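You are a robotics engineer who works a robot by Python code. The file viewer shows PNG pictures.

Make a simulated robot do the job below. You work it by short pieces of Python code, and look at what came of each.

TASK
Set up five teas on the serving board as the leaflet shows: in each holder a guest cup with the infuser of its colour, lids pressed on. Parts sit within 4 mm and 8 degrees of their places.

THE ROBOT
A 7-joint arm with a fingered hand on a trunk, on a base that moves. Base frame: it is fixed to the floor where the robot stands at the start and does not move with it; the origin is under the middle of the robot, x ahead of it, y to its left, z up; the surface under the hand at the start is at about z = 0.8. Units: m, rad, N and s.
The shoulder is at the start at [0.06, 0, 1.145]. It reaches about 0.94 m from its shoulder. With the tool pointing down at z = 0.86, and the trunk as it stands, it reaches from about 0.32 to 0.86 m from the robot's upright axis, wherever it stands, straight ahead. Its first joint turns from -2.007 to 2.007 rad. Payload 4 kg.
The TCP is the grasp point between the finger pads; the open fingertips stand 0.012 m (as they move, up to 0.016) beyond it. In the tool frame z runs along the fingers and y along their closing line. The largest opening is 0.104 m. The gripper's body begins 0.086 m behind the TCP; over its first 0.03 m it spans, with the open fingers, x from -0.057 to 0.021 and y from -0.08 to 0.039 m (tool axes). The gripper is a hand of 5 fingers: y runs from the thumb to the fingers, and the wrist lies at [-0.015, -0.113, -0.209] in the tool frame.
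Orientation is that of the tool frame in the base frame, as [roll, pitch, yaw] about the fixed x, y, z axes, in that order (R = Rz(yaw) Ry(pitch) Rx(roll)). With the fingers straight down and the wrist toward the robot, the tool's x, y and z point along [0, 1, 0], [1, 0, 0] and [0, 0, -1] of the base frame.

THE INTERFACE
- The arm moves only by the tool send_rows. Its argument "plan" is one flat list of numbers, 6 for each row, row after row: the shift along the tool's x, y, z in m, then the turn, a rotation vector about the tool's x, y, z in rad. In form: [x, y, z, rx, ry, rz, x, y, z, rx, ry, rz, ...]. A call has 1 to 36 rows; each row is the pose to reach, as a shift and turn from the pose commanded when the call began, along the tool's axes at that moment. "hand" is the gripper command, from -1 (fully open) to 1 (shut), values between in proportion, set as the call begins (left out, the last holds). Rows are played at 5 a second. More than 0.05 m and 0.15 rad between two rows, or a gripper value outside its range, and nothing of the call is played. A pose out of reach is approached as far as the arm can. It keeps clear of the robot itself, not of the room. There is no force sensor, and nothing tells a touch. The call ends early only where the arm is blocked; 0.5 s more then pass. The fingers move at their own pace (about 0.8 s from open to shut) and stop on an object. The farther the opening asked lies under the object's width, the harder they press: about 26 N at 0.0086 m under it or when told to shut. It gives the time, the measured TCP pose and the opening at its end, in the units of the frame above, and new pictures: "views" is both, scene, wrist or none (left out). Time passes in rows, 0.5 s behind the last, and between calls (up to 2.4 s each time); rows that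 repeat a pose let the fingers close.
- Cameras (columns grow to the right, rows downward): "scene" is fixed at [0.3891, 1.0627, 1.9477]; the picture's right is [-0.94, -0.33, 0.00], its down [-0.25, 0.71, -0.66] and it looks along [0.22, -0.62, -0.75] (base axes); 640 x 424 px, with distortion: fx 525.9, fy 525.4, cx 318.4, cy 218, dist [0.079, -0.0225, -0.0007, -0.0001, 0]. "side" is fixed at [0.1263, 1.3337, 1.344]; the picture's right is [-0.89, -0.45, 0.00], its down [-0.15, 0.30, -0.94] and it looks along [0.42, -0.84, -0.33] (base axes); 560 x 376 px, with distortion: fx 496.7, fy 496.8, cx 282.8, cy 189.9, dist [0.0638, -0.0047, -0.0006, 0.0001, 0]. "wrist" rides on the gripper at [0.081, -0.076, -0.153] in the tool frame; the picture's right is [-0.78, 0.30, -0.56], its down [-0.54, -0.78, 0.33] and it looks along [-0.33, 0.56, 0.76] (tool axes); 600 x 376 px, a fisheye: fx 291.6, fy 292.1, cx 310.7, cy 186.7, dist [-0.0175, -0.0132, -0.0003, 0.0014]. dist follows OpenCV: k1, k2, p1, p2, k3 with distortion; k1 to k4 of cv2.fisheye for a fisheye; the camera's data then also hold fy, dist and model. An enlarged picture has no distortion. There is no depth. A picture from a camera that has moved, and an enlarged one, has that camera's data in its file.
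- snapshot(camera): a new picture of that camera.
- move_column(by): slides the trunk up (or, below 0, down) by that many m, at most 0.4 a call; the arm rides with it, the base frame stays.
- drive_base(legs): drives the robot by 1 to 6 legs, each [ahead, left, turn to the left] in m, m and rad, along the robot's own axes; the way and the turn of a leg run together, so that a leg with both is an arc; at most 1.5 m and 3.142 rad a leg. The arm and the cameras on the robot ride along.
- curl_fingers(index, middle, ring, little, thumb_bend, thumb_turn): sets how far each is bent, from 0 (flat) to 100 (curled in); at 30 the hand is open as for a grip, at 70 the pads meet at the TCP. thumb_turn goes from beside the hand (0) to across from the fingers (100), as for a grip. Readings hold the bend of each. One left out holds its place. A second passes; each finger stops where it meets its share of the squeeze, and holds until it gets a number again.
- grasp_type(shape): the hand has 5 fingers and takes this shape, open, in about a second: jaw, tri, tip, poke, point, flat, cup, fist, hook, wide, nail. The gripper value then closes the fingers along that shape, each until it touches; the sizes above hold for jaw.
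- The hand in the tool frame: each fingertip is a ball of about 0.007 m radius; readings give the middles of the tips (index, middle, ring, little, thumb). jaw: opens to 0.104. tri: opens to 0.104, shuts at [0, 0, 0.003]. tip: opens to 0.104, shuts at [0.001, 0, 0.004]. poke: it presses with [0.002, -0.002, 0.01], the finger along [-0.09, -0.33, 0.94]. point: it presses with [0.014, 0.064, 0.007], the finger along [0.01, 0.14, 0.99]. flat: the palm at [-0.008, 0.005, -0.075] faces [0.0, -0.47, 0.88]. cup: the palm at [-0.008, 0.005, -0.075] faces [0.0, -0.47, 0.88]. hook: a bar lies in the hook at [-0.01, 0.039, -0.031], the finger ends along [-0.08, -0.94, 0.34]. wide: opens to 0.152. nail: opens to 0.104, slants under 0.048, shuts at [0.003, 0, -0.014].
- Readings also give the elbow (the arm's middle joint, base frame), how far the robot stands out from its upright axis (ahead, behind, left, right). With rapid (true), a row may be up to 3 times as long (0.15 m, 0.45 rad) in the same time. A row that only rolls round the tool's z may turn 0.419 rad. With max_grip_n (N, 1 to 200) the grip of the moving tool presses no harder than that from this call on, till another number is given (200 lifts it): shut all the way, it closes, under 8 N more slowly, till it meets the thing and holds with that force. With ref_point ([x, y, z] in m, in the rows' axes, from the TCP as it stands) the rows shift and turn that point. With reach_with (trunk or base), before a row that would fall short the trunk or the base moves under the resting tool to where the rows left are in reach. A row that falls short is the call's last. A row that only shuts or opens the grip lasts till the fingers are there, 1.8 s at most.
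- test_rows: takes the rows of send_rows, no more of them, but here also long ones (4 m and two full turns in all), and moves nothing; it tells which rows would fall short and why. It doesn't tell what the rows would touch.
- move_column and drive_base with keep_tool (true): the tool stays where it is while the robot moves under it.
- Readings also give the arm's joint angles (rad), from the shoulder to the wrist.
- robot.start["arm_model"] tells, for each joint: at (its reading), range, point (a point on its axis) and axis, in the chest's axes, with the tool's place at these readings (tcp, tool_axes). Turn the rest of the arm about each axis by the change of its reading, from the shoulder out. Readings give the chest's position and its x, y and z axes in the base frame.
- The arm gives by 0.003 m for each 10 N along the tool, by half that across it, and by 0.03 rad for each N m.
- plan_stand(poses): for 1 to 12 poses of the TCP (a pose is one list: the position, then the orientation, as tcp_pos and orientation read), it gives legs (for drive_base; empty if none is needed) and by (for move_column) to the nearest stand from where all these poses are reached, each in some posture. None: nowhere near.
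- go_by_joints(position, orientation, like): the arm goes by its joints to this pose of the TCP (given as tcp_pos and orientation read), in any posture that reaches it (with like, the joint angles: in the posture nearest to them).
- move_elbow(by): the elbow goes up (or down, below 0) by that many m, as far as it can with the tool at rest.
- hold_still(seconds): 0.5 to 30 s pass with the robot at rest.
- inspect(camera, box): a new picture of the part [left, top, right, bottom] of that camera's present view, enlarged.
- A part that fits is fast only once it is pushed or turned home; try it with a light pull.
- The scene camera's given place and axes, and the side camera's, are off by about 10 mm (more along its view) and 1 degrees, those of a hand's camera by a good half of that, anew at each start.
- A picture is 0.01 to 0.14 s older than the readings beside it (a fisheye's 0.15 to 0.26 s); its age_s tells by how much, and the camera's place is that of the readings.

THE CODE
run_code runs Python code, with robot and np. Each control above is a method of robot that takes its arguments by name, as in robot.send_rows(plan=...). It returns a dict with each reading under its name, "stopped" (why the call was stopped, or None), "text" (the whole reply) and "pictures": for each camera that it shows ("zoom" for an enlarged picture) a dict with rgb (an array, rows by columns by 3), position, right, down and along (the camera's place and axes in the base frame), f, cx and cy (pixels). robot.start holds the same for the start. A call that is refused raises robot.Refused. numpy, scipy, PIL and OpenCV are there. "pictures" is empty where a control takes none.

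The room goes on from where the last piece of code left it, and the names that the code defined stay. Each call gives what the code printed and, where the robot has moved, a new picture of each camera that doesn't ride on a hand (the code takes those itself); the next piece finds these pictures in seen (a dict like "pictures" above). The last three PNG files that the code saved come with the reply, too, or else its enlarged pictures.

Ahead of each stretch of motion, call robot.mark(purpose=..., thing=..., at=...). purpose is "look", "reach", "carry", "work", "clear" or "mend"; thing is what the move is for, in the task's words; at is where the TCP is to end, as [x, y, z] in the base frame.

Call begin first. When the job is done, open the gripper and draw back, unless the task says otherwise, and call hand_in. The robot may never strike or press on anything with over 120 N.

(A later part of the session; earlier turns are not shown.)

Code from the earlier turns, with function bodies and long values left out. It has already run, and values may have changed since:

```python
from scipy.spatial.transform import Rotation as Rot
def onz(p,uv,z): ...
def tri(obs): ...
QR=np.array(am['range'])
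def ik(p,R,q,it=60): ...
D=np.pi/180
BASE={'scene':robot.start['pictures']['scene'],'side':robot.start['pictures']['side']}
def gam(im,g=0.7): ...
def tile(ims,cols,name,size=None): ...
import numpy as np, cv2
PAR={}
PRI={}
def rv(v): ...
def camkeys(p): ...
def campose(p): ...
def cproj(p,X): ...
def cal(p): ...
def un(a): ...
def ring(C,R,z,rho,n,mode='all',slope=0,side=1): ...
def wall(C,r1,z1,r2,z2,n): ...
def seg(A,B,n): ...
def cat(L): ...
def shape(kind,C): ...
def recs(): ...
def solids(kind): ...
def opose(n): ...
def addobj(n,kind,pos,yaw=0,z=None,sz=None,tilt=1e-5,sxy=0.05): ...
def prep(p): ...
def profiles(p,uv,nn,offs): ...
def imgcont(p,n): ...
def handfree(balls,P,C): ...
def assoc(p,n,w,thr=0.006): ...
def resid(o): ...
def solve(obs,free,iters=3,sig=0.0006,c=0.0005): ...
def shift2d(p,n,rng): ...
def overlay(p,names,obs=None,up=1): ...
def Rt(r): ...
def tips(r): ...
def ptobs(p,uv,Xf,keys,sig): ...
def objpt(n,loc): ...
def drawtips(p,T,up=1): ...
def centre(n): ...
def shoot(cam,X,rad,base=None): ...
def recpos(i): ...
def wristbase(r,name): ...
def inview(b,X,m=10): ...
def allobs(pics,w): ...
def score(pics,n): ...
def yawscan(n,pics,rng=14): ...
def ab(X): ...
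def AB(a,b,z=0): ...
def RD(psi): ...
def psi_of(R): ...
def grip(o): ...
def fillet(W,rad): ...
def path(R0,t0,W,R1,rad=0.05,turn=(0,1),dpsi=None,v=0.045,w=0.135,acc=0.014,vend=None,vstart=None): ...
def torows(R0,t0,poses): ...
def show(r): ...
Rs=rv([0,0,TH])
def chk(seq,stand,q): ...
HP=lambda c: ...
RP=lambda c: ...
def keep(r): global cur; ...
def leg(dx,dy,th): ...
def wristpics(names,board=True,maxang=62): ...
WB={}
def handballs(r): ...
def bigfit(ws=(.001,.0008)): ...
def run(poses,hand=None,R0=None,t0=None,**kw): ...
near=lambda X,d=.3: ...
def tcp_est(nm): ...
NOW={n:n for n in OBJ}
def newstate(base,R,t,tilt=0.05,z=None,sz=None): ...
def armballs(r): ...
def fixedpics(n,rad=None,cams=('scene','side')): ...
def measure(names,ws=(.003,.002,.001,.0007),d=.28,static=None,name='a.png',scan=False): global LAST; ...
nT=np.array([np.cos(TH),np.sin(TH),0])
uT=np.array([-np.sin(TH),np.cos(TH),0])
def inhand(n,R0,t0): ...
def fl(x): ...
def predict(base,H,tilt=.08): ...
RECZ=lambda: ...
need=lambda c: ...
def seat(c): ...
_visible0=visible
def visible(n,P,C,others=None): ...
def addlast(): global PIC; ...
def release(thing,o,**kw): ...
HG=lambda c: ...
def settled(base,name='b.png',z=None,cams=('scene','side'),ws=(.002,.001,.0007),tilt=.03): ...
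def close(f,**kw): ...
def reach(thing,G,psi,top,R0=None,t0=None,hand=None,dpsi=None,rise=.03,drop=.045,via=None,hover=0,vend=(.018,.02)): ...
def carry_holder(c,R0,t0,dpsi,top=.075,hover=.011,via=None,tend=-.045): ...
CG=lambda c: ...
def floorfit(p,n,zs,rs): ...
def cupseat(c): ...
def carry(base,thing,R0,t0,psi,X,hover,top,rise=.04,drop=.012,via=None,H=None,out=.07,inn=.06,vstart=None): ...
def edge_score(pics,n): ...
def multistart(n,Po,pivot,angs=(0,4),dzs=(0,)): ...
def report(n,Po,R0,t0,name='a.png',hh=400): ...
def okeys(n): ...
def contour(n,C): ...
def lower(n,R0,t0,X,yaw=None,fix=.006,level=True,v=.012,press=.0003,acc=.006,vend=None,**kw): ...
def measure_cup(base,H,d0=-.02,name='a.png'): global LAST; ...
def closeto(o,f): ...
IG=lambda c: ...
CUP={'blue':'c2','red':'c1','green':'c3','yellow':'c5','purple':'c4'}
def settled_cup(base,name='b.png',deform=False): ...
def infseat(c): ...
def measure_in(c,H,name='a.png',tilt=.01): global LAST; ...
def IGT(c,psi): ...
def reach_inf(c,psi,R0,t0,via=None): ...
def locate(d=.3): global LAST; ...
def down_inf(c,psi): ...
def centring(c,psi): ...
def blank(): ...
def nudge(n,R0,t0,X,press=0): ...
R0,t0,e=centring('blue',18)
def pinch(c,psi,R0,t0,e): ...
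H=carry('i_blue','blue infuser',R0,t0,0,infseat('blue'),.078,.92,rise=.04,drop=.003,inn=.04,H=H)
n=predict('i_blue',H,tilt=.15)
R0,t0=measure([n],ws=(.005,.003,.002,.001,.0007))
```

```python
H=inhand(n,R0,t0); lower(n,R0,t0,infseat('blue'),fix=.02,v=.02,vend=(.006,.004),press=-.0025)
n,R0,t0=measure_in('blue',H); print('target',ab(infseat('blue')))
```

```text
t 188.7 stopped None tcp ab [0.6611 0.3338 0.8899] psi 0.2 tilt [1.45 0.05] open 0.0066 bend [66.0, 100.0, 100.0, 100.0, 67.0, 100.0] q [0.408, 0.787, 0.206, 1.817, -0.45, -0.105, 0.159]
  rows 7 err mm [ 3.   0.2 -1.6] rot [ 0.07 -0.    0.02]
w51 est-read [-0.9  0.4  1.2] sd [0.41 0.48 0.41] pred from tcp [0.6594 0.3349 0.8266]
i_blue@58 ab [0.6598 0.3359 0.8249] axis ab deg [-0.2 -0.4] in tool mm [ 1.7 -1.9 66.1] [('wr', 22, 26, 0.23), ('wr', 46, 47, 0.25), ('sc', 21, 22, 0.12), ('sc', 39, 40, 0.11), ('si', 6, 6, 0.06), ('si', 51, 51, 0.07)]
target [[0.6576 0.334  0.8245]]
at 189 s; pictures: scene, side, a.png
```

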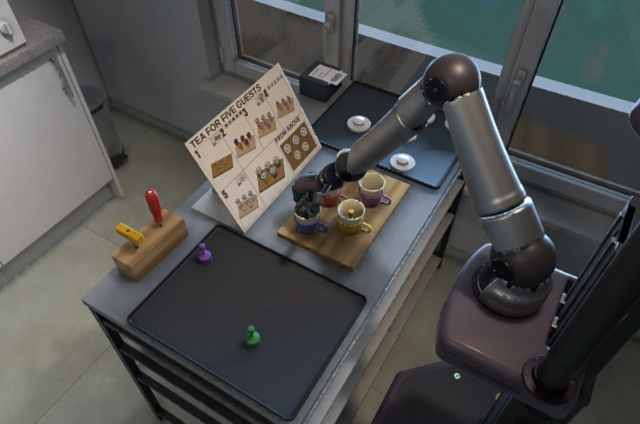

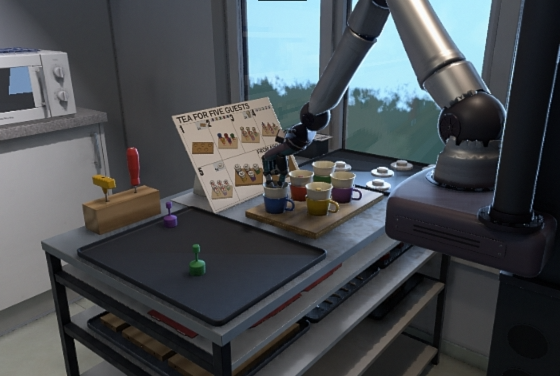

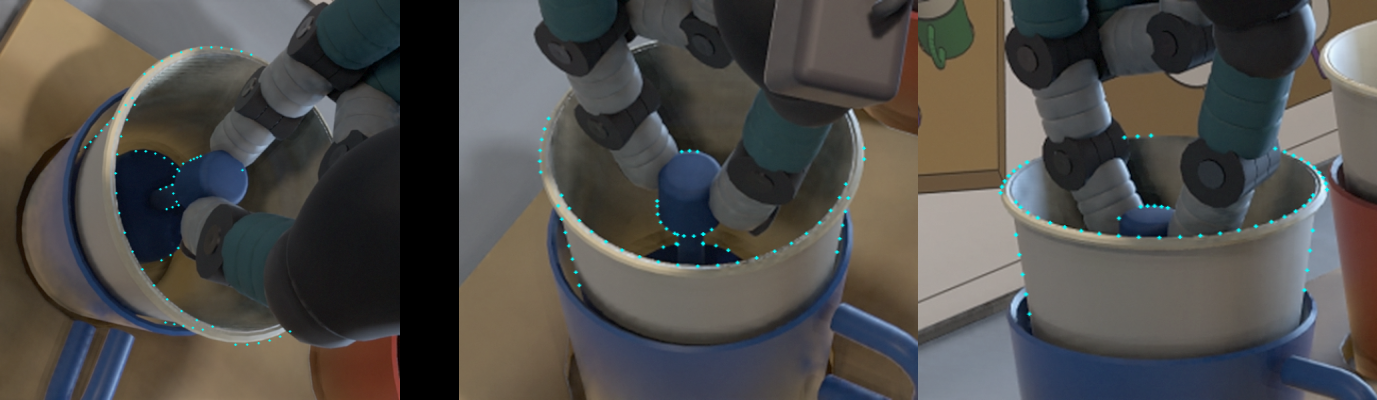

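```python
H=inhand(n,R0,t0); R0,t0=nudge(n,R0,t0,infseat('blue'),press=-.0003)
n,R0,t0=measure_in('blue',H); print('target',ab(infseat('blue')))
```

```text
t 189.4 stopped None tcp ab [0.6594 0.3334 0.8908] psi 0.2 tilt [1.45 0.05] open 0.0066 bend [66.0, 100.0, 100.0, 100.0, 67.0, 100.0] q [0.419, 0.787, 0.211, 1.819, -0.454, -0.105, 0.157]
  rows 3 err mm [ 1.8  0.9 -0.1] rot [ 0.16 -0.14  0.16]
w52 est-read [-0.7 -1.  -1.1] sd [0.52 0.86 1.1 ] pred from tcp [0.6586 0.3341 0.8236]
i_blue@59 ab [0.6582 0.335  0.8261] axis ab deg [-0.5 -0.7] in tool mm [ 2.5 -2.2 63.6] [('wr', 25, 25, 0.07), ('wr', 46, 46, 0.23), ('sc', 24, 24, 0.06), ('sc', 39, 41, 0.05), ('si', 52, 52, 0.07)]
target [[0.6576 0.334  0.8245]]
at 189 s; pictures: scene, side, a.png
```

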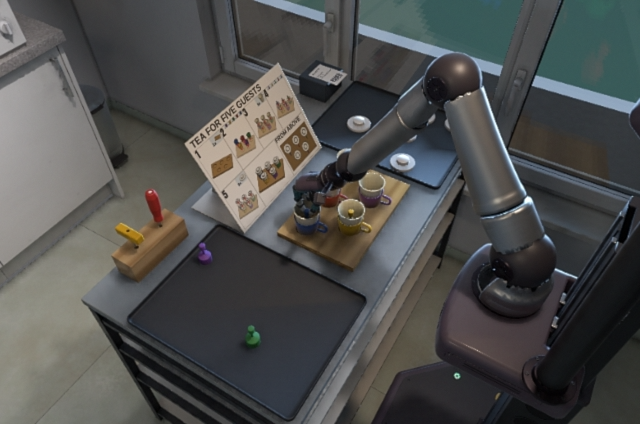

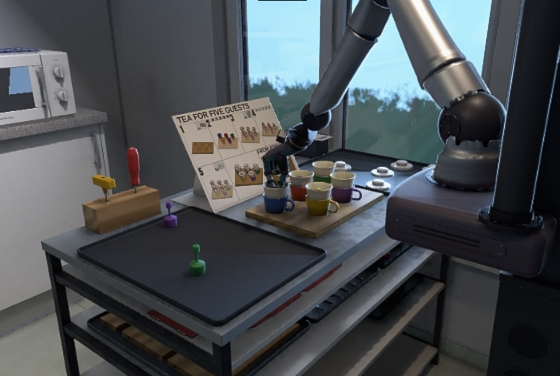

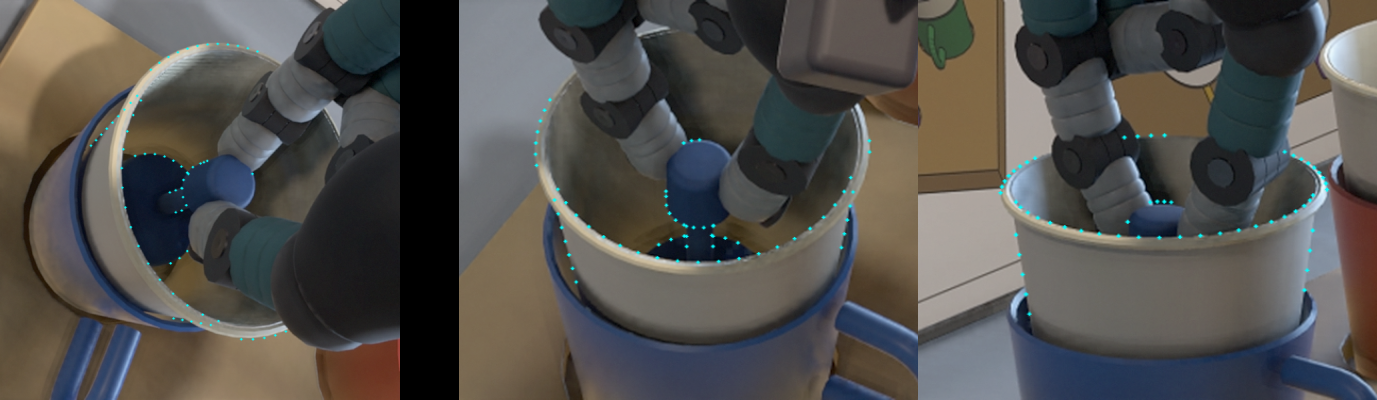

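```python
release('blue infuser',.0175)
n,R0,t0=measure_in('blue',H); X=infseat('blue'); print('target',ab(X)); assert np.linalg.norm(opose(n)[1]-X)<.0025
reach_inf('purple',10,R0,t0); down_inf('purple',10); R0,t0,e=centring('purple',10)
```

```text
t 190.9 stopped None tcp ab [0.6595 0.3333 0.8909] psi 0.2 tilt [1.45 0.05] open 0.0168 bend [62.0, 94.0, 96.0, 97.0, 63.0, 100.0] q [0.419, 0.787, 0.213, 1.819, -0.454, -0.105, 0.157]
w53 est-read [-0.8 -1.  -1. ] sd [0.3  0.41 0.31] pred from tcp [0.6585 0.334  0.8237]
i_blue@60 ab [0.659  0.3343 0.8246] axis ab deg [-0.1 -0.5] in tool mm [ 1.9 -1.3 65.3] [('wr', 32, 34, 0.13), ('wr', 46, 46, 0.22), ('sc', 33, 35, 0.05), ('sc', 41, 42, 0.07), ('si', 12, 12, 0.02), ('si', 50, 50, 0.06)]
target [[0.6576 0.334  0.8245]]
t 194.1 stopped None tcp ab [0.8368 0.5613 0.8945] psi 9.9 tilt [0.04 0.23] open 0.0163 bend [62.0, 93.0, 95.0, 96.0, 63.0, 100.0] q [-0.054, 1.138, 0.234, 1.026, -0.457, 0.365, 0.295]
  rows 13 err mm [-0.1  0.4  3.1] rot [ 0.23 -0.04 -0.09]
w54 tcp est [0.8343 0.5598 0.8943] est-read mm [-2.7 -0.9 -0.2] [('i_purple', 61, 0.1)]
t 195.7 stopped None tcp ab [0.8407 0.5603 0.8713] psi 9.9 tilt [0.16 0.22] open 0.0281 bend [58.0, 93.0, 95.0, 96.0, 59.0, 100.0] q [-0.059, 1.192, 0.225, 0.988, -0.459, 0.347, 0.293]
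  rows 5 err mm [ 3.5 -1.4 -0.1] rot [ 0.22 -0.16 -0.09]
w55 tcp est [0.839  0.5602 0.8711] est-read mm [-1.7  0.2 -0.2] [('i_purple', 56, 0.11)]
off in tool mm [ 1.1 -1.9 -0.3]
at 196 s; pictures: scene, side, a.png
```

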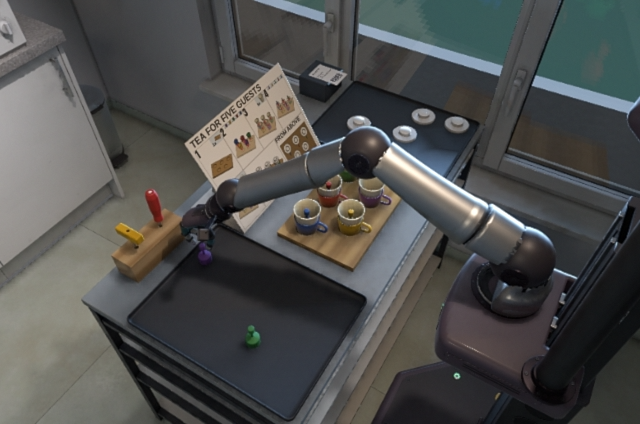

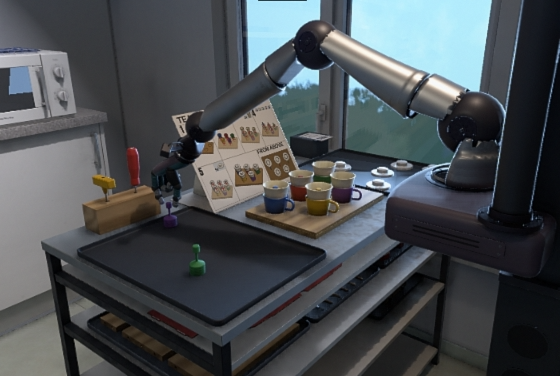

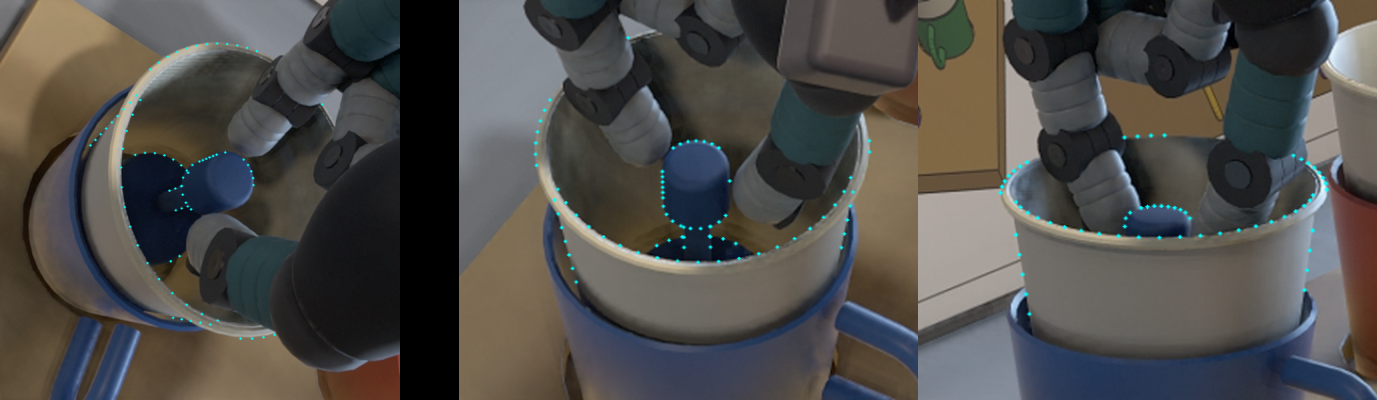

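```python
d=e*.8; run([(R0,t0+R0@d)],R0=R0,t0=t0); t0=t0+R0@d
R0,t0,H=pinch('purple',10,R0,t0,e*.2)
H=carry('i_purple','purple infuser',R0,t0,-15,infseat('purple'),.078,.922,rise=.04,drop=.003,inn=.04,H=H)
n=predict('i_purple',H,tilt=.15); R0,t0=measure([n],ws=(.005,.003,.002,.001,.0007)); print('target',ab(infseat('purple')),cur['opening'],[cur['fingertips'][i] for i in (0,4)])
```

```text
t 196.4 stopped None tcp ab [0.8399 0.5596 0.8699] psi 9.9 tilt [0.16 0.22] open 0.0281 bend [58.0, 93.0, 95.0, 96.0, 59.0, 100.0] q [-0.059, 1.189, 0.223, 0.995, -0.459, 0.342, 0.295]
  rows 1 err mm [ 2.2 -1.7 -1.4] rot [ 0.01 -0.14 -0.06]
t 198.1 stopped None tcp ab [0.8398 0.5596 0.8698] psi 9.9 tilt [0.16 0.22] open 0.0093 bend [66.0, 97.0, 98.0, 100.0, 64.0, 100.0] q [-0.059, 1.189, 0.223, 0.995, -0.459, 0.342, 0.295]
  tips [[0.0013, 0.0097, 0.0034], [-0.0084, -0.0044, -0.0534], [0.0001, -0.0147, 0.0027]]
  in tool [-0.0259 -1.8898 64.7511]
t 202.8 stopped None tcp ab [0.5591 0.1561 0.9689] psi -15.0 tilt [-0.06  0.09] open 0.0093 bend [67.0, 100.0, 100.0, 100.0, 65.0, 100.0] q [1.129, 0.613, 0.579, 1.906, -0.391, 0.117, -0.096]
  rows 17 err mm [2.2 2.1 1.6] rot [0.09 0.06 0.05]
w56 pose corr [ 0.0004  0.0004  0.0003  0.0006 -0.0003 -0.002 ] tcp est-read mm [-0.7 -0.1 -0.9]
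i_purple@61 ab [0.5561 0.1581 0.9039] yaw 347.2 axis ab deg [1.8 0.4] in tool mm [ 1.5 -2.6 64.1] sd [0.16 0.29 0.21] [('wr', 41, 46, 0.35), ('sc', 56, 60, 0.21), ('si', 58, 61, 0.21)]
target [[0.5556 0.1541 0.8245]] 0.0093 [[0.0013, 0.0097, 0.0034], [0.0001, -0.0147, 0.0027]]
at 203 s; pictures: scene, side, a.png
```

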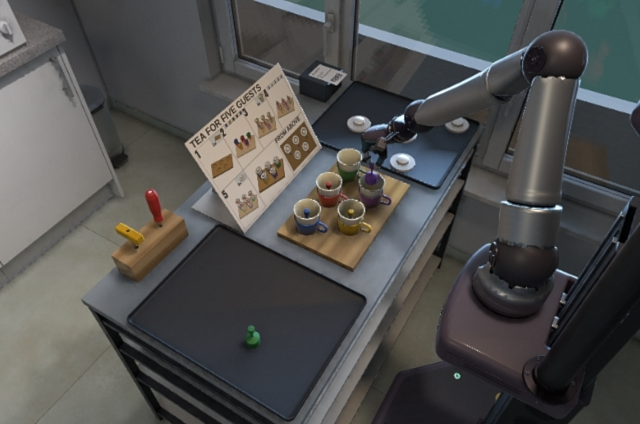

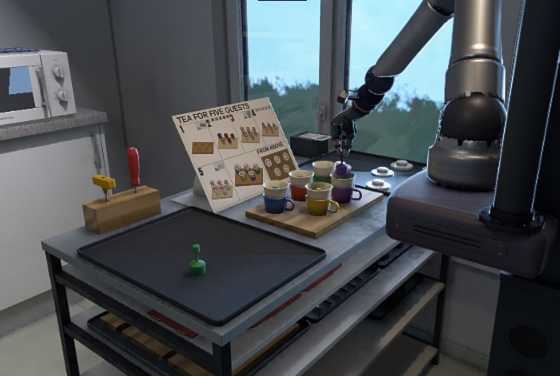

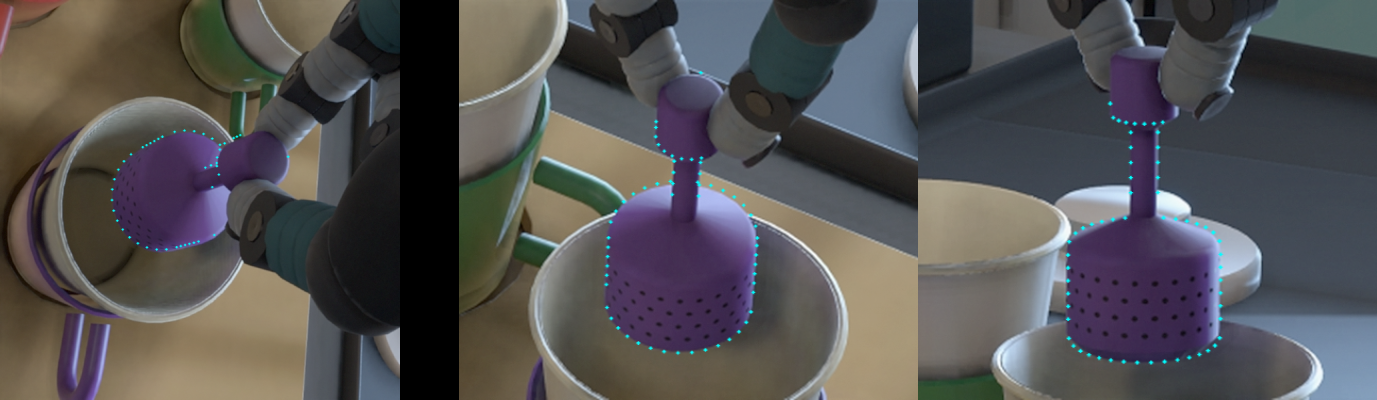

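```python
H=inhand(n,R0,t0); lower(n,R0,t0,infseat('purple')-.0008*nT,fix=.02,v=.02,vend=(.006,.004),press=-.003)
n,R0,t0=measure_in('purple',H); print('target',ab(infseat('purple')))
```

```text
t 204.7 stopped None tcp ab [0.5543 0.1503 0.8917] psi -14.9 tilt [ 1.75 -0.18] open 0.0093 bend [67.0, 100.0, 100.0, 100.0, 65.0, 100.0] q [1.051, 0.785, 0.436, 1.915, -0.412, -0.106, -0.134]
  rows 8 err mm [-1.  -0.9  0.1] rot [-0.29 -0.03 -0.06]
w57 est-read [-0.1 -0.2  1.1] sd [0.39 0.91 1.09] pred from tcp [0.554  0.1525 0.8287]
i_purple@62 ab [0.5546 0.1502 0.8246] axis ab deg [0.  0.2] in tool mm [-0.6 -1.6 68.2] [('wr', 23, 26, 0.05), ('wr', 50, 51, 0.06), ('sc', 17, 18, 0.08), ('sc', 49, 49, 0.08), ('si', 52, 53, 0.05)]
target [[0.5556 0.1541 0.8245]]
at 205 s; pictures: scene, side, a.png
```

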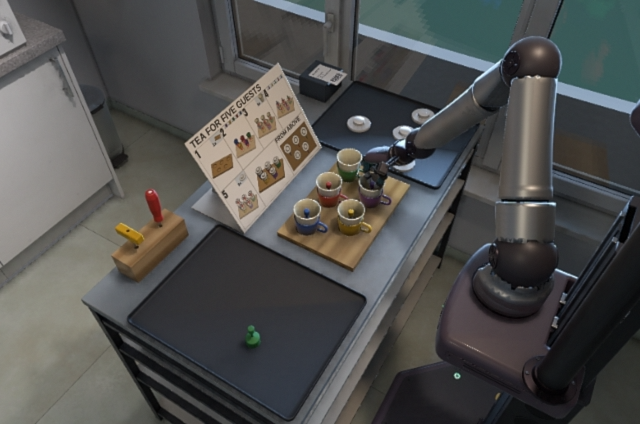

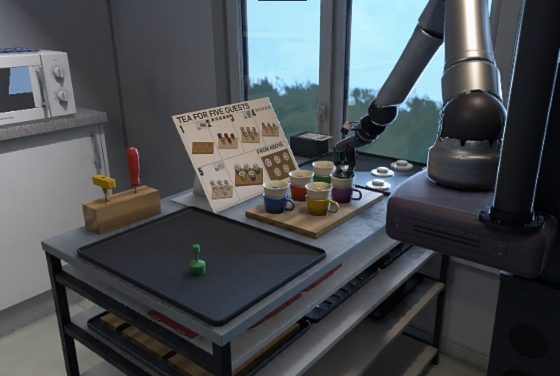

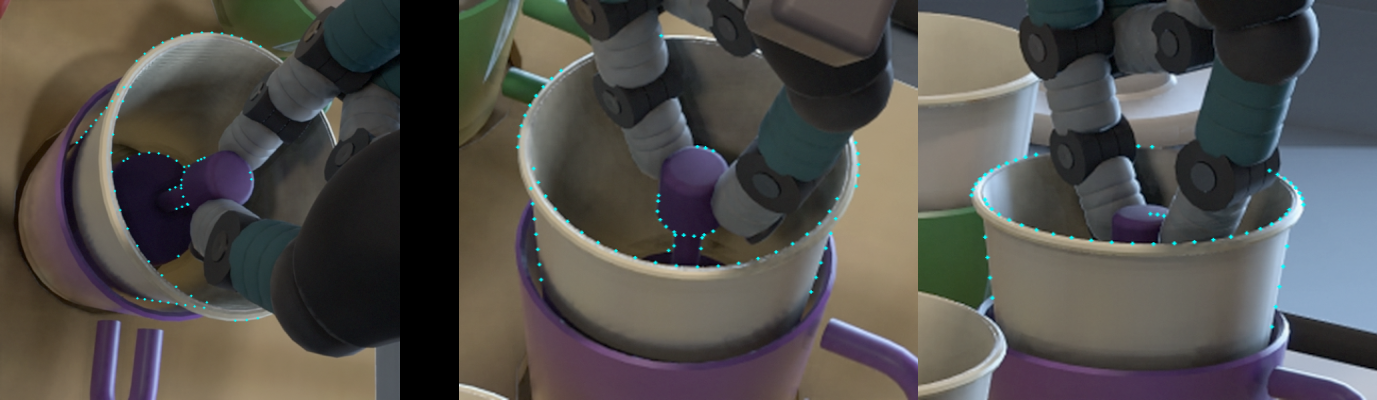

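```python
def measure_in(c,H,name='a.png',tilt=.01):
    n=predict('i_'+c,H,tilt=tilt); cup=NOW[CUP[c]]
    t=Rt(cur)[1]; st=sorted([m for m in near(t,.28) if m!=n and not(m.startswith('i_') and '@' in m)],key=lambda m:np.linalg.norm(opose(m)[1]-t))[:8]
    nm,Ps=wristpics(st); PRI[nm]=(np.zeros(6),np.array([.0012]*3+[.0025]*3)); wb=WB[nm][0]
    for w in (.003,.0015,.001):
        O=allobs(Ps,w)
        if O: solve(O,[nm],2,c=w/3)
    R0,t0=tcp_est(nm); PAR[n][:3]=t0+R0@H[1]; PRI[n]=(PAR[n].copy(),np.r_[[.0012]*3,PRI[n][1][3:]])
    X=opose(n)[1]+[0,0,.055]; Po=[shoot('wrist',X,.05,wb),shoot('scene',X,.045),shoot('side',X+[0,0,.015],.045)]
    B=armballs(cur); T=tips(cur)[[0,4]]; B[np.min(np.linalg.norm(B[:,None,:3]-T[None],axis=2),axis=1)<.012,3]=.0078
    for p in Po: p['objs']=[n]; p['hand']={'wrist':B[:len(handballs(cur))],'scene':B,'side':None}[p['cam']]
    for w in (.003,.002,.001,.0007):
        O=allobs(Po,w)
        if O: s=solve(O,[n],2,c=w/3)
    print(nm,'est-read',((t0-t)*1e3).round(1),'sd',(s[n][:3]*1e3).round(2),'pred from tcp',ab(t0+R0@H[1])[0])
    for p in Po: p['objs']=[n,cup]
    report(n,Po,R0,t0,name)
    global LAST; LAST=dict(nm=nm,Ps=Ps,Po=Po); return n,R0,t0
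n,R0,t0=measure_in('purple',H); print('target',ab(infseat('purple')))
```

```text
w58 est-read [-0.1 -0.2  1.1] sd [0.28 0.51 0.31] pred from tcp [0.554  0.1525 0.8287]
i_purple@63 ab [0.5535 0.1522 0.8276] axis ab deg [-0.1  0.3] in tool mm [ 1.1 -3.  65.1] [('wr', 23, 26, 0.15), ('wr', 51, 51, 0.04), ('sc', 17, 18, 0.12), ('sc', 48, 49, 0.14), ('si', 13, 16, 0.07), ('si', 60, 69, 0.15)]
target [[0.5556 0.1541 0.8245]]
at 205 s; pictures: a.png
```

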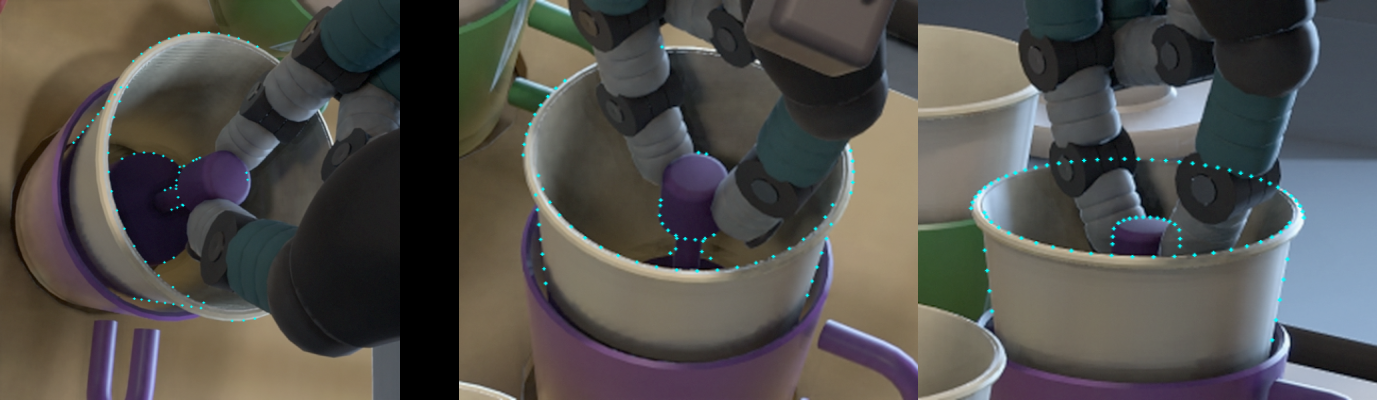

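```python
H=inhand(n,R0,t0); R0,t0=nudge(n,R0,t0,infseat('purple'))
n,R0,t0=measure_in('purple',H); print('target',ab(infseat('purple')))
```

```text
t 205.7 stopped None tcp ab [0.5548 0.1508 0.8886] psi -14.7 tilt [ 1.54 -0.07] open 0.0093 bend [67.0, 100.0, 100.0, 100.0, 65.0, 100.0] q [1.037, 0.792, 0.424, 1.911, -0.407, -0.113, -0.134]
  rows 3 err mm [-1.7 -0.8 -1. ] rot [ 0.05  0.13 -0.02]
w59 est-read [1.5 1.  0.6] sd [0.3  0.52 0.3 ] pred from tcp [0.5553 0.1542 0.8241]
i_purple@64 ab [0.5551 0.1542 0.8248] axis ab deg [-0.1  0.1] in tool mm [ 1.1 -3.2 64.4] [('wr', 27, 28, 0.08), ('wr', 50, 50, 0.05), ('sc', 15, 15, 0.1), ('sc', 46, 47, 0.09), ('si', 11, 12, 0.11), ('si', 58, 69, 0.13)]
target [[0.5556 0.1541 0.8245]]
at 206 s; pictures: scene, side, a.png
```

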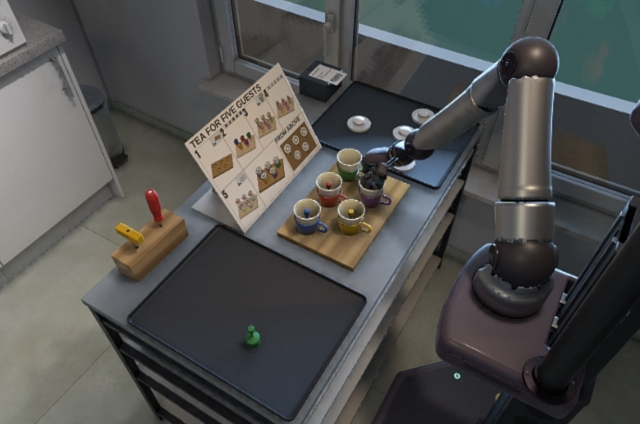

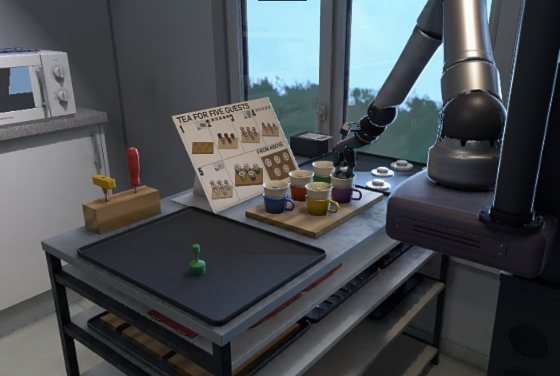

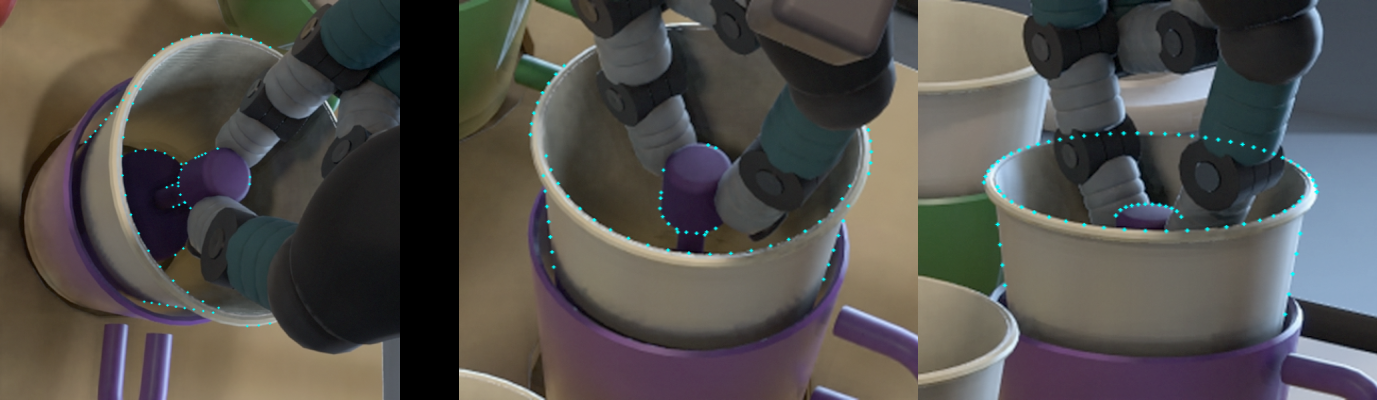

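```python
def letgo_inf(c,n,R0,t0):
    y=inhand(n,R0,t0)[1][1]; dy=float(np.clip(y+.001,-.002,.001)); dy=dy if abs(dy)>.0008 else 0.
    robot.mark(purpose='clear',thing=c+' infuser',at=fl(t0+R0[:,1]*dy))
    keep(robot.send_rows(plan=[0,dy,0,0,0,0]*(2 if dy else 1),hand=grip(.018))); H=inhand(n,R0,t0+R0[:,1]*dy)
    return measure_in(c,H)
n,R0,t0=letgo_inf('purple',n,R0,t0); print('target',ab(infseat('purple')),[cur['fingertips'][i] for i in (0,4)])
```

```text
t 206.7 stopped None tcp ab [0.5543 0.1511 0.8892] psi -14.9 tilt [ 1.67 -0.08] open 0.0166 bend [62.0, 98.0, 99.0, 100.0, 62.0, 100.0] q [1.038, 0.789, 0.424, 1.916, -0.407, -0.115, -0.134]
w60 est-read [ 1.1  0.6 -0.7] sd [0.32 0.51 0.28] pred from tcp [0.5562 0.1535 0.8241]
i_purple@65 ab [0.5546 0.1543 0.8245] axis ab deg [-0.2  0.1] in tool mm [ 1.5 -2.9 64. ] [('wr', 38, 38, 0.08), ('wr', 48, 48, 0.07), ('sc', 34, 34, 0.06), ('sc', 44, 45, 0.1), ('si', 12, 12, 0.09), ('si', 59, 69, 0.13)]
target [[0.5556 0.1541 0.8245]] [[0.0003, 0.015, 0.0036], [-0.0003, -0.0186, 0.0036]]
at 207 s; pictures: scene, side, a.png
```

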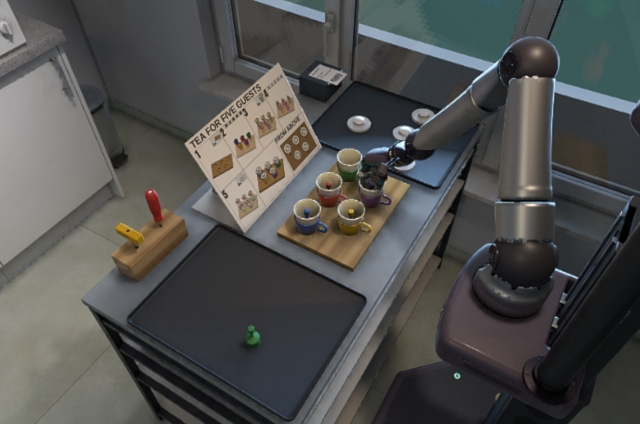

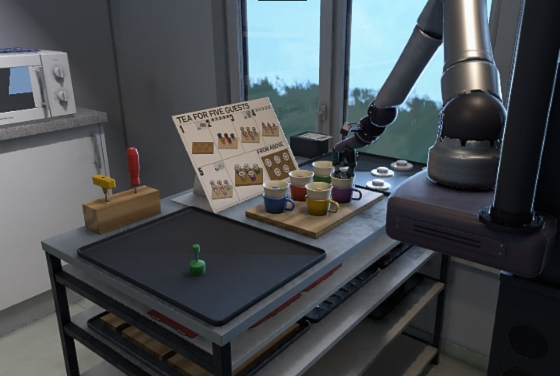

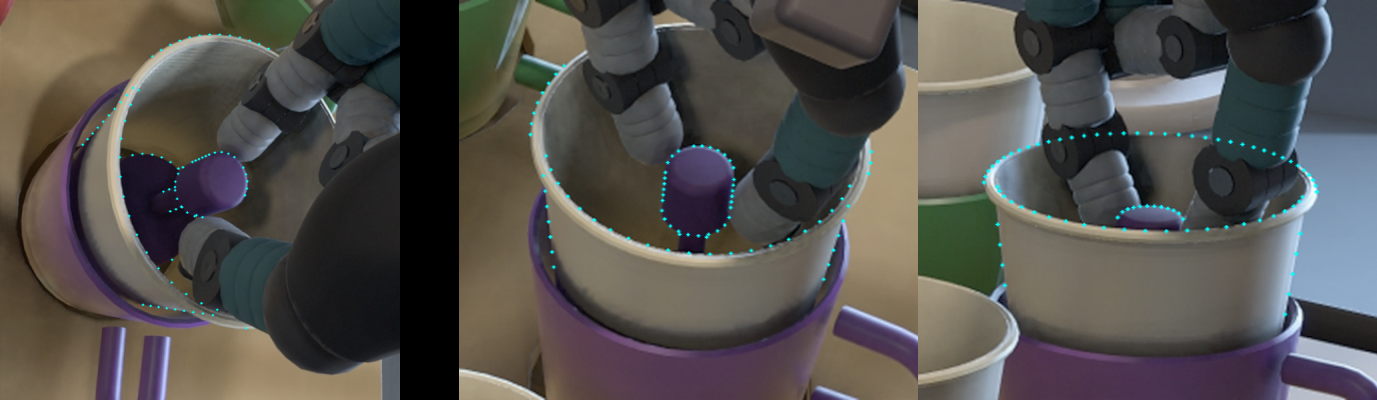

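```python
reach_inf('green',15,R0,t0); down_inf('green',15); R0,t0,e=centring('green',15); blank()
```

```text
t 211.5 stopped None tcp ab [0.5922 0.6915 0.8915] psi 14.4 tilt [ 0.22 -0.22] open 0.0169 bend [61.0, 93.0, 95.0, 96.0, 63.0, 100.0] q [-0.817, 0.787, -0.321, 1.829, 0.405, -0.063, 0.002]
  rows 18 err mm [ 4.3 -0.7  0.1] rot [-0.22 -0.22 -0.56]
w61 tcp est [0.5906 0.6917 0.8922] est-read mm [-1.6  0.6  0.7] [('i_green', 62, 0.08)]
t 212.8 stopped None tcp ab [0.5883 0.6918 0.8699] psi 15.0 tilt [0.15 0.06] open 0.0285 bend [58.0, 93.0, 95.0, 96.0, 59.0, 100.0] q [-0.77, 0.829, -0.258, 1.829, 0.387, -0.117, 0.002]
  rows 4 err mm [ 0.5  0.4 -1.5] rot [ 0.06 -0.15 -0.05]
w62 tcp est [0.5868 0.6912 0.8712] est-read mm [-1.6 -0.3  1.3] [('i_green', 59, 0.1)]
off in tool mm [-0.1  1.  -0.2]
at 213 s; pictures: scene, side, z.png
```

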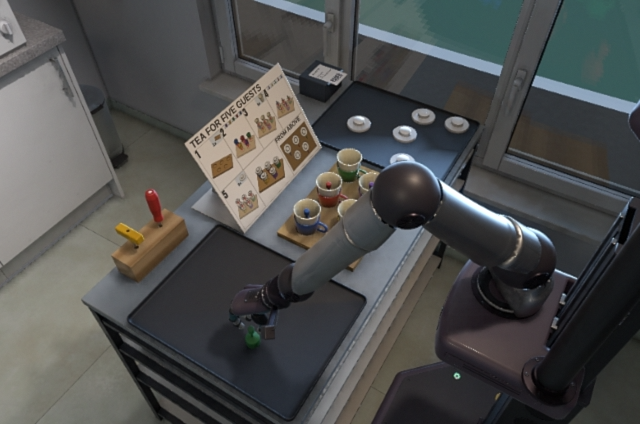

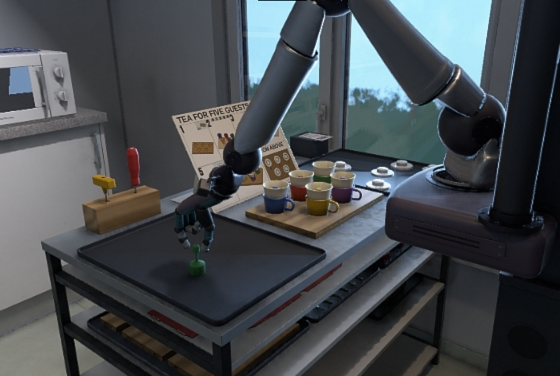

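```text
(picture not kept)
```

```python
R0,t0,H=pinch('green',15,R0,t0,e)
H=carry('i_green','green infuser',R0,t0,-15,infseat('green'),.078,.922,rise=.03,drop=.003,inn=.04,out=.12,H=H)
n=predict('i_green',H,tilt=.15); R0,t0=measure([n],ws=(.005,.003,.002,.001,.0007)); print('target',ab(infseat('green')),cur['opening'],[cur['fingertips'][i] for i in (0,4)])
```

```text
t 214.4 stopped None tcp ab [0.5884 0.6917 0.8699] psi 15.0 tilt [0.15 0.06] open 0.0073 bend [66.0, 97.0, 99.0, 100.0, 65.0, 100.0] q [-0.77, 0.829, -0.258, 1.829, 0.387, -0.119, 0.002]
  tips [[0.001, 0.0098, 0.0044], [-0.0072, -0.0024, -0.0534], [0.0001, -0.0145, 0.0026]]
  in tool [-0.1443 -0.5007 64.6102]
t 219.8 stopped None tcp ab [0.661  0.0946 0.9651] psi -15.0 tilt [0.08 0.09] open 0.0003 bend [70.0, 100.0, 100.0, 100.0, 70.0, 100.0] q [0.808, 0.801, 0.255, 1.459, 0.216, 0.305, -0.604]
  rows 19 err mm [ 0.1 -0.4 -2. ] rot [ 0.09 -0.08 -0.01]
w63 pose corr [ 0.0001 -0.0007 -0.0004  0.0001  0.0002 -0.0004] tcp est-read mm [-0.8  1.  -1.2]
i_green@66 ab [0.664  0.0893 0.8963] yaw 342.0 axis ab deg [1.4 1.4] in tool mm [-5.   5.4 67.5] sd [0.7  1.06 0.63] [('wr', 6, 36, 0.11), ('si', 13, 63, 0.23)]
target [[0.6591 0.0953 0.8245]] 0.0003 [[0.0013, 0.0037, 0.0041], [0.0, -0.0065, 0.003]]
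at 220 s; pictures: scene, side, a.png
```

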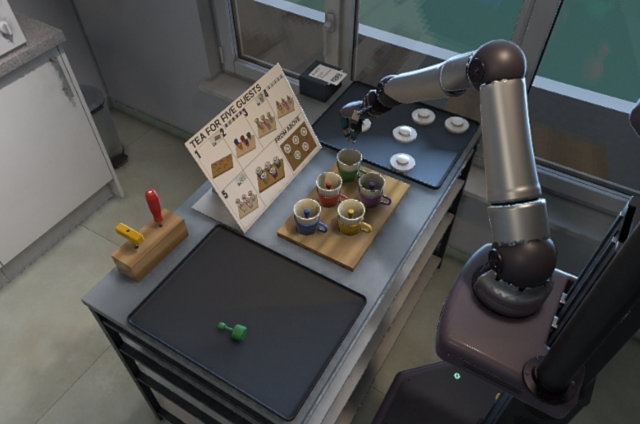

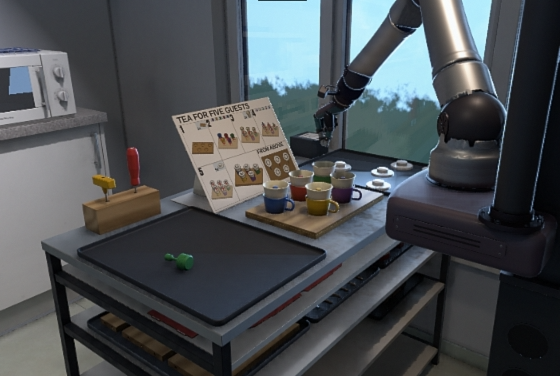

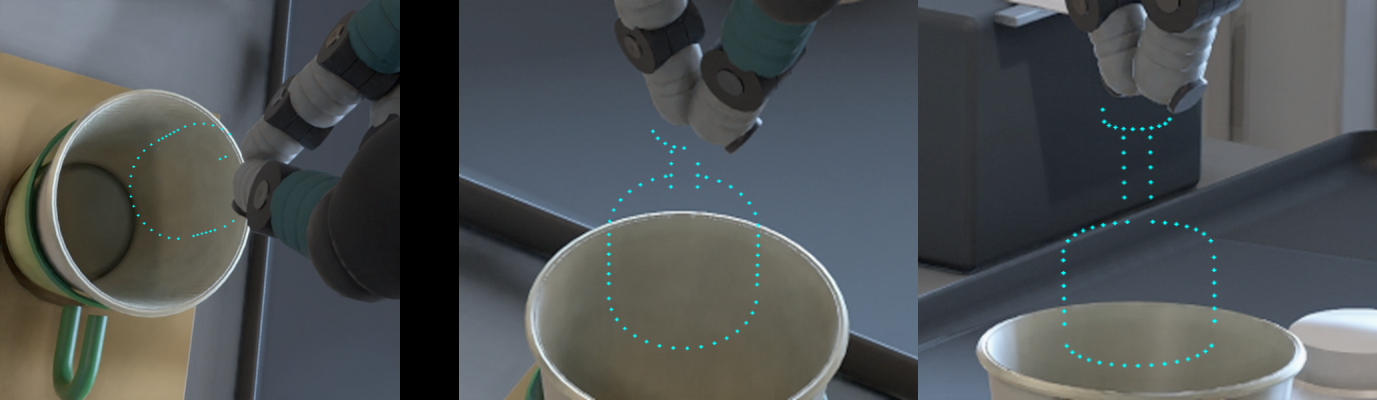

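```python
Xg=onz(cal(dict(BASE['scene'],cam='scene')),[(234,330)],.822)[0]
pa=shoot('scene',Xg,.055); pb=shoot('side',Xg,.055); tile([gam(pa['rgb']),gam(pb['rgb'])],2,'a.png'); print(ab(Xg),ab(opose('i_green')[1]))
```

```text
[[0.6384 0.6942 0.822 ]] [[0.5864 0.6909 0.8066]]
at 220 s; pictures: a.png
```

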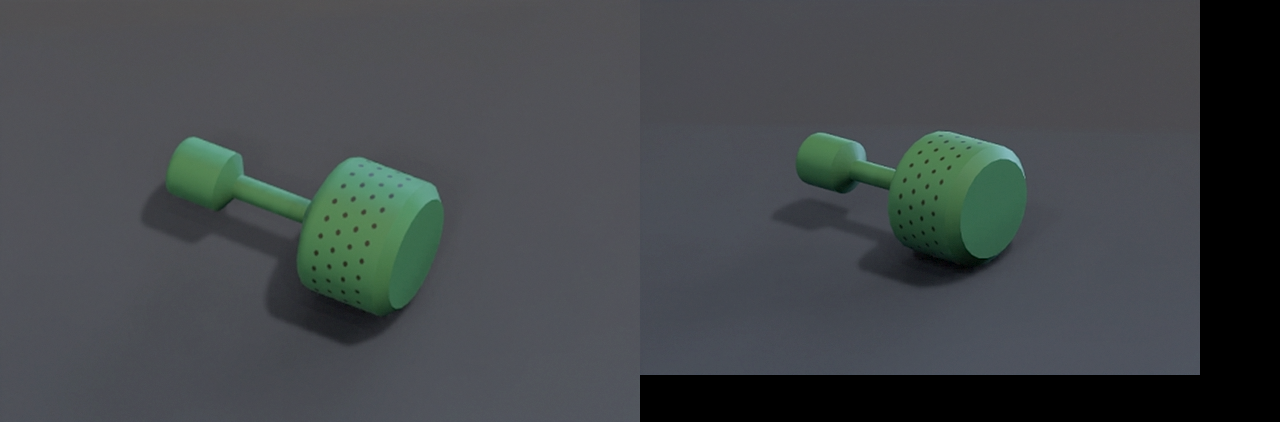

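```python
A,_=tri([(cal(pa),(416,252)),(cal(pb),(354,208))]); B,_=tri([(cal(pa),(178,165)),(cal(pb),(166,157))]); u=un(B-A); print(ab(A),ab(B),np.linalg.norm(B-A))
n=newstate('i_green',np.eye(3),A,tilt=2.); ax=np.cross([0,0,1],u); PAR[n][4:]=(un(ax)*np.arccos(u[2]))[:2]; PRI[n]=(PAR[n].copy(),PRI[n][1])
def visible(n,P,C,others=None):
    ok=_visible0(n,P,C,others); zb=PAR['board'][2]
    if n!='board' and (P[:,2]<zb).any():
        rc=np.array([recpos(i) for i in range(5)]); d=np.linalg.norm(rc[:,:2]-P[:,:2].mean(0),axis=1); k=d.argmin()
        if d[k]<.03:
            Q=P+(C-P)*((zb+.001-P[:,2])/(C[2]-P[:,2]))[:,None]
            ok&=~((P[:,2]<zb+.001)&(np.linalg.norm(Q[:,:2]-rc[k,:2],axis=1)>PAR['s_board'][2]-.001))
    return ok
Po=fixedpics(n,.055)
for p in Po: p['hand']=None
for w in (.002,.0015,.001,.0007): O=allobs(Po,w); s=solve(O,[n],2,c=w/3)
report(n,Po,*Rt(cur)); R,t=opose(n); u=R[:,2]; print('axis',ab(u),'heading',np.arctan2(u@uT,u@nT)/D)
```

```text
[[0.6109 0.6915 0.8232]] [[0.6763 0.703  0.823 ]] 0.06635092272738705
i_green@67 ab [0.6099 0.6922 0.8241] axis ab deg [56.7  8. ] in tool mm [ 563.7 -204.3  142. ] [('sc', 54, 60, 0.07), ('si', 56, 62, 0.09)]
axis [[ 0.9897  0.1403 -0.0266]] heading 8.069010346061111
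at 220 s; pictures: a.png
```

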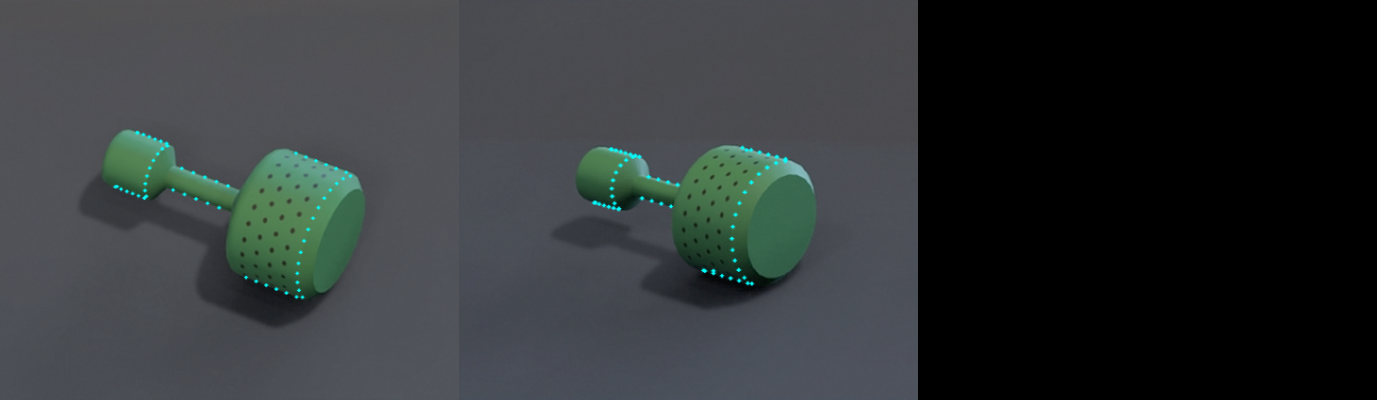

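```python
hd=9.; ug=np.cos(hd*D)*nT+np.sin(hd*D)*uT; Bg=AB(.6109,.6917,.8235)
def Rlean(psi,deg): return RD(psi)@rv([0,deg*D,0])
Rp=Rlean(hd-90,-48); print('tool z',ab(Rp[:,2]),'x',ab(Rp[:,0]))
Gp=Bg+ug*.0135+[0,0,-.001]-Rp[:,2]*.0035+Rp[:,1]*.001
def margin(q): return np.min(np.minimum(q-QR[:,0],QR[:,1]-q))
qn=np.array(cur['joint angles']); rng=np.random.default_rng(0)
for b in (.419,.55,.62,.70,.78):
  for hz in (1.145,1.06):
    st=AB(.065,b); best=None
    for k in range(12):
        q,e=ik(Rs.T@(Gp-st)-[0,0,hz],Rs.T@Rp,np.clip(np.array([-.5,1.3,-.6,.8,0,1.,1.2])+rng.normal(0,.4,7),QR[:,0],QR[:,1]),120)
        if best is None or (e>1e-3,-margin(q) if e<1e-3 else e)<(best[1]>1e-3,-margin(best[0]) if best[1]<1e-3 else best[1]): best=(q,e)
    print(b,hz,round(best[1],4),best[0].round(2))
def pose6(R,t): return [*fl(t),*fl(Rot.from_matrix(R).as_euler('xyz'))]
Rq=Rlean(hd-90,42); Gq=AB(.60,.62,.8225)
print(robot.plan_stand(poses=[pose6(Rp,Gp),pose6(Rp,Gp+[0,0,.06]),pose6(Rq,Gq)])['text']); blank()
```

```text
tool z [[-0.734  -0.1163 -0.6691]] x [[ 0.6609  0.1047 -0.7431]]
0.419 1.145 0.0692 [-0.62  1.69 -0.4   0.18 -0.    2.01  1.6 ]
0.419 1.06 0.0769 [-0.66  1.53 -0.52  0.3   0.07  2.01  1.52]
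0.55 1.145 0.016 [-0.49  1.69 -0.54  0.27 -0.    2.01  1.42]
0.55 1.06 0.0169 [-0.55  1.5  -0.6   0.46 -0.    2.01  1.34]
0.62 1.145 0.0001 [-0.46  1.65 -0.65  0.43  0.04  1.91  1.32]
0.62 1.06 0.0001 [-0.53  1.47 -0.73  0.61  0.05  1.92  1.22]
0.7 1.145 0.0001 [-0.42  1.59 -0.72  0.65  0.04  1.73  1.22]
0.7 1.06 0.0 [-0.46  1.41 -0.73  0.78 -0.03  1.76  1.15]
0.78 1.145 0.0 [-0.34  1.57 -0.76  0.74  0.01  1.6   1.13]
0.78 1.06 0.0 [-0.39  1.4  -0.8   0.86 -0.03  1.63  1.05]
legs: [[0.225, 0.675, 0.0]]
by: 0.0
at 220 s; pictures: scene, side, z.png
```

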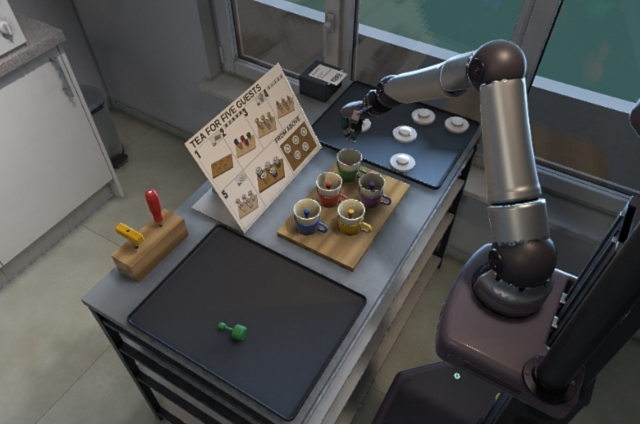

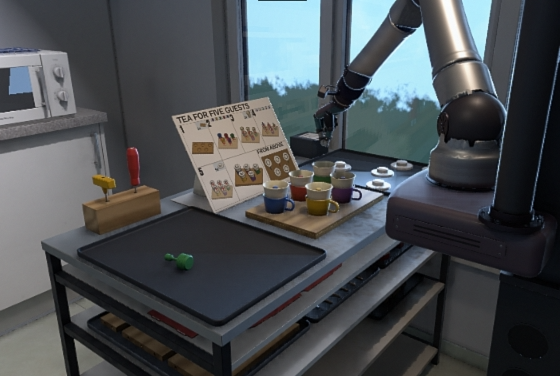

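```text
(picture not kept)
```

```python
robot.mark(purpose='mend',thing='green infuser',at=fl(Gp))
r=keep(robot.drive_base(legs=[[0,.31,0]])); print(ab(np.array(r['chest position'])))
R0,t0=Rt(cur); t1=Gp+[0,0,.04]
ps=path(R0,t0,[[t1[0],t1[1],.95],t1],Rp,rad=[(.12,.07)],turn=(0,-.01))
tx=robot.test_rows(plan=torows(R0,t0,ps+[(Rp,Gp)]))['text']; print(tx); assert tx.startswith('every row')
run(ps,hand=grip(.058),max_grip_n=8); blank()
```

```text
t 222.2 stopped None tcp ab [0.6559 0.3985 0.9648] psi -15.5 tilt [0.03 0.11] open 0.0003 bend [70.0, 100.0, 100.0, 100.0, 70.0, 100.0] q [0.808, 0.801, 0.255, 1.459, 0.216, 0.305, -0.604]
[[0.0663 0.7268 1.1464]]
every row is in reach
fingertips at the last pose, as now bent (base frame): [[0.757, 0.543, 0.82], [0.795, 0.548, 0.869], [0.79, 0.55, 0.886], [0.785, 0.552, 0.898], [0.757, 0.554, 0.822]]
t 226.4 stopped None tcp ab [0.6288 0.6931 0.8655] psi -80.9 tilt [-42.5    2.09] open 0.0594 bend [47.0, 93.0, 95.0, 96.0, 47.0, 100.0] q [-0.466, 1.531, -0.904, 0.775, 0.154, 1.682, 1.084]
  rows 15 err mm [ 1.8 -0.5  0.7] rot [-0.14 -0.04  0.14]
at 226 s; pictures: scene, side, z.png
```

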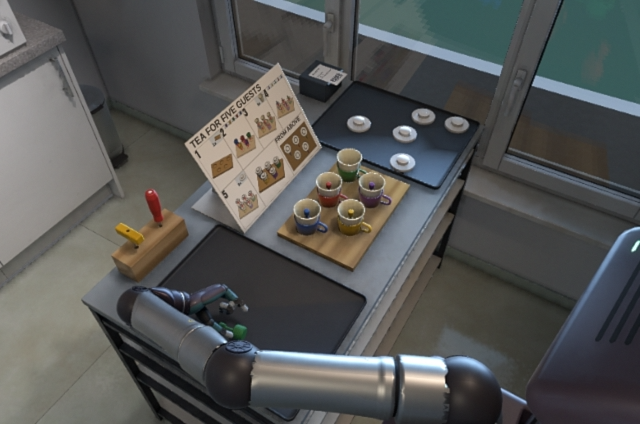

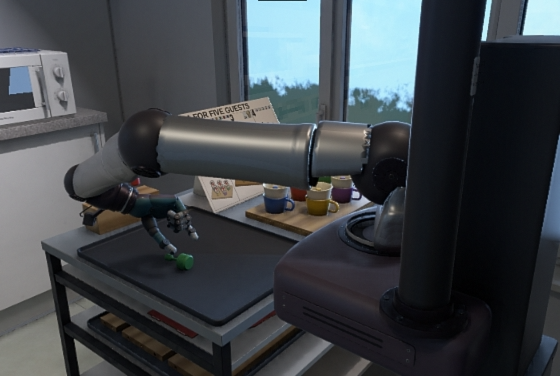

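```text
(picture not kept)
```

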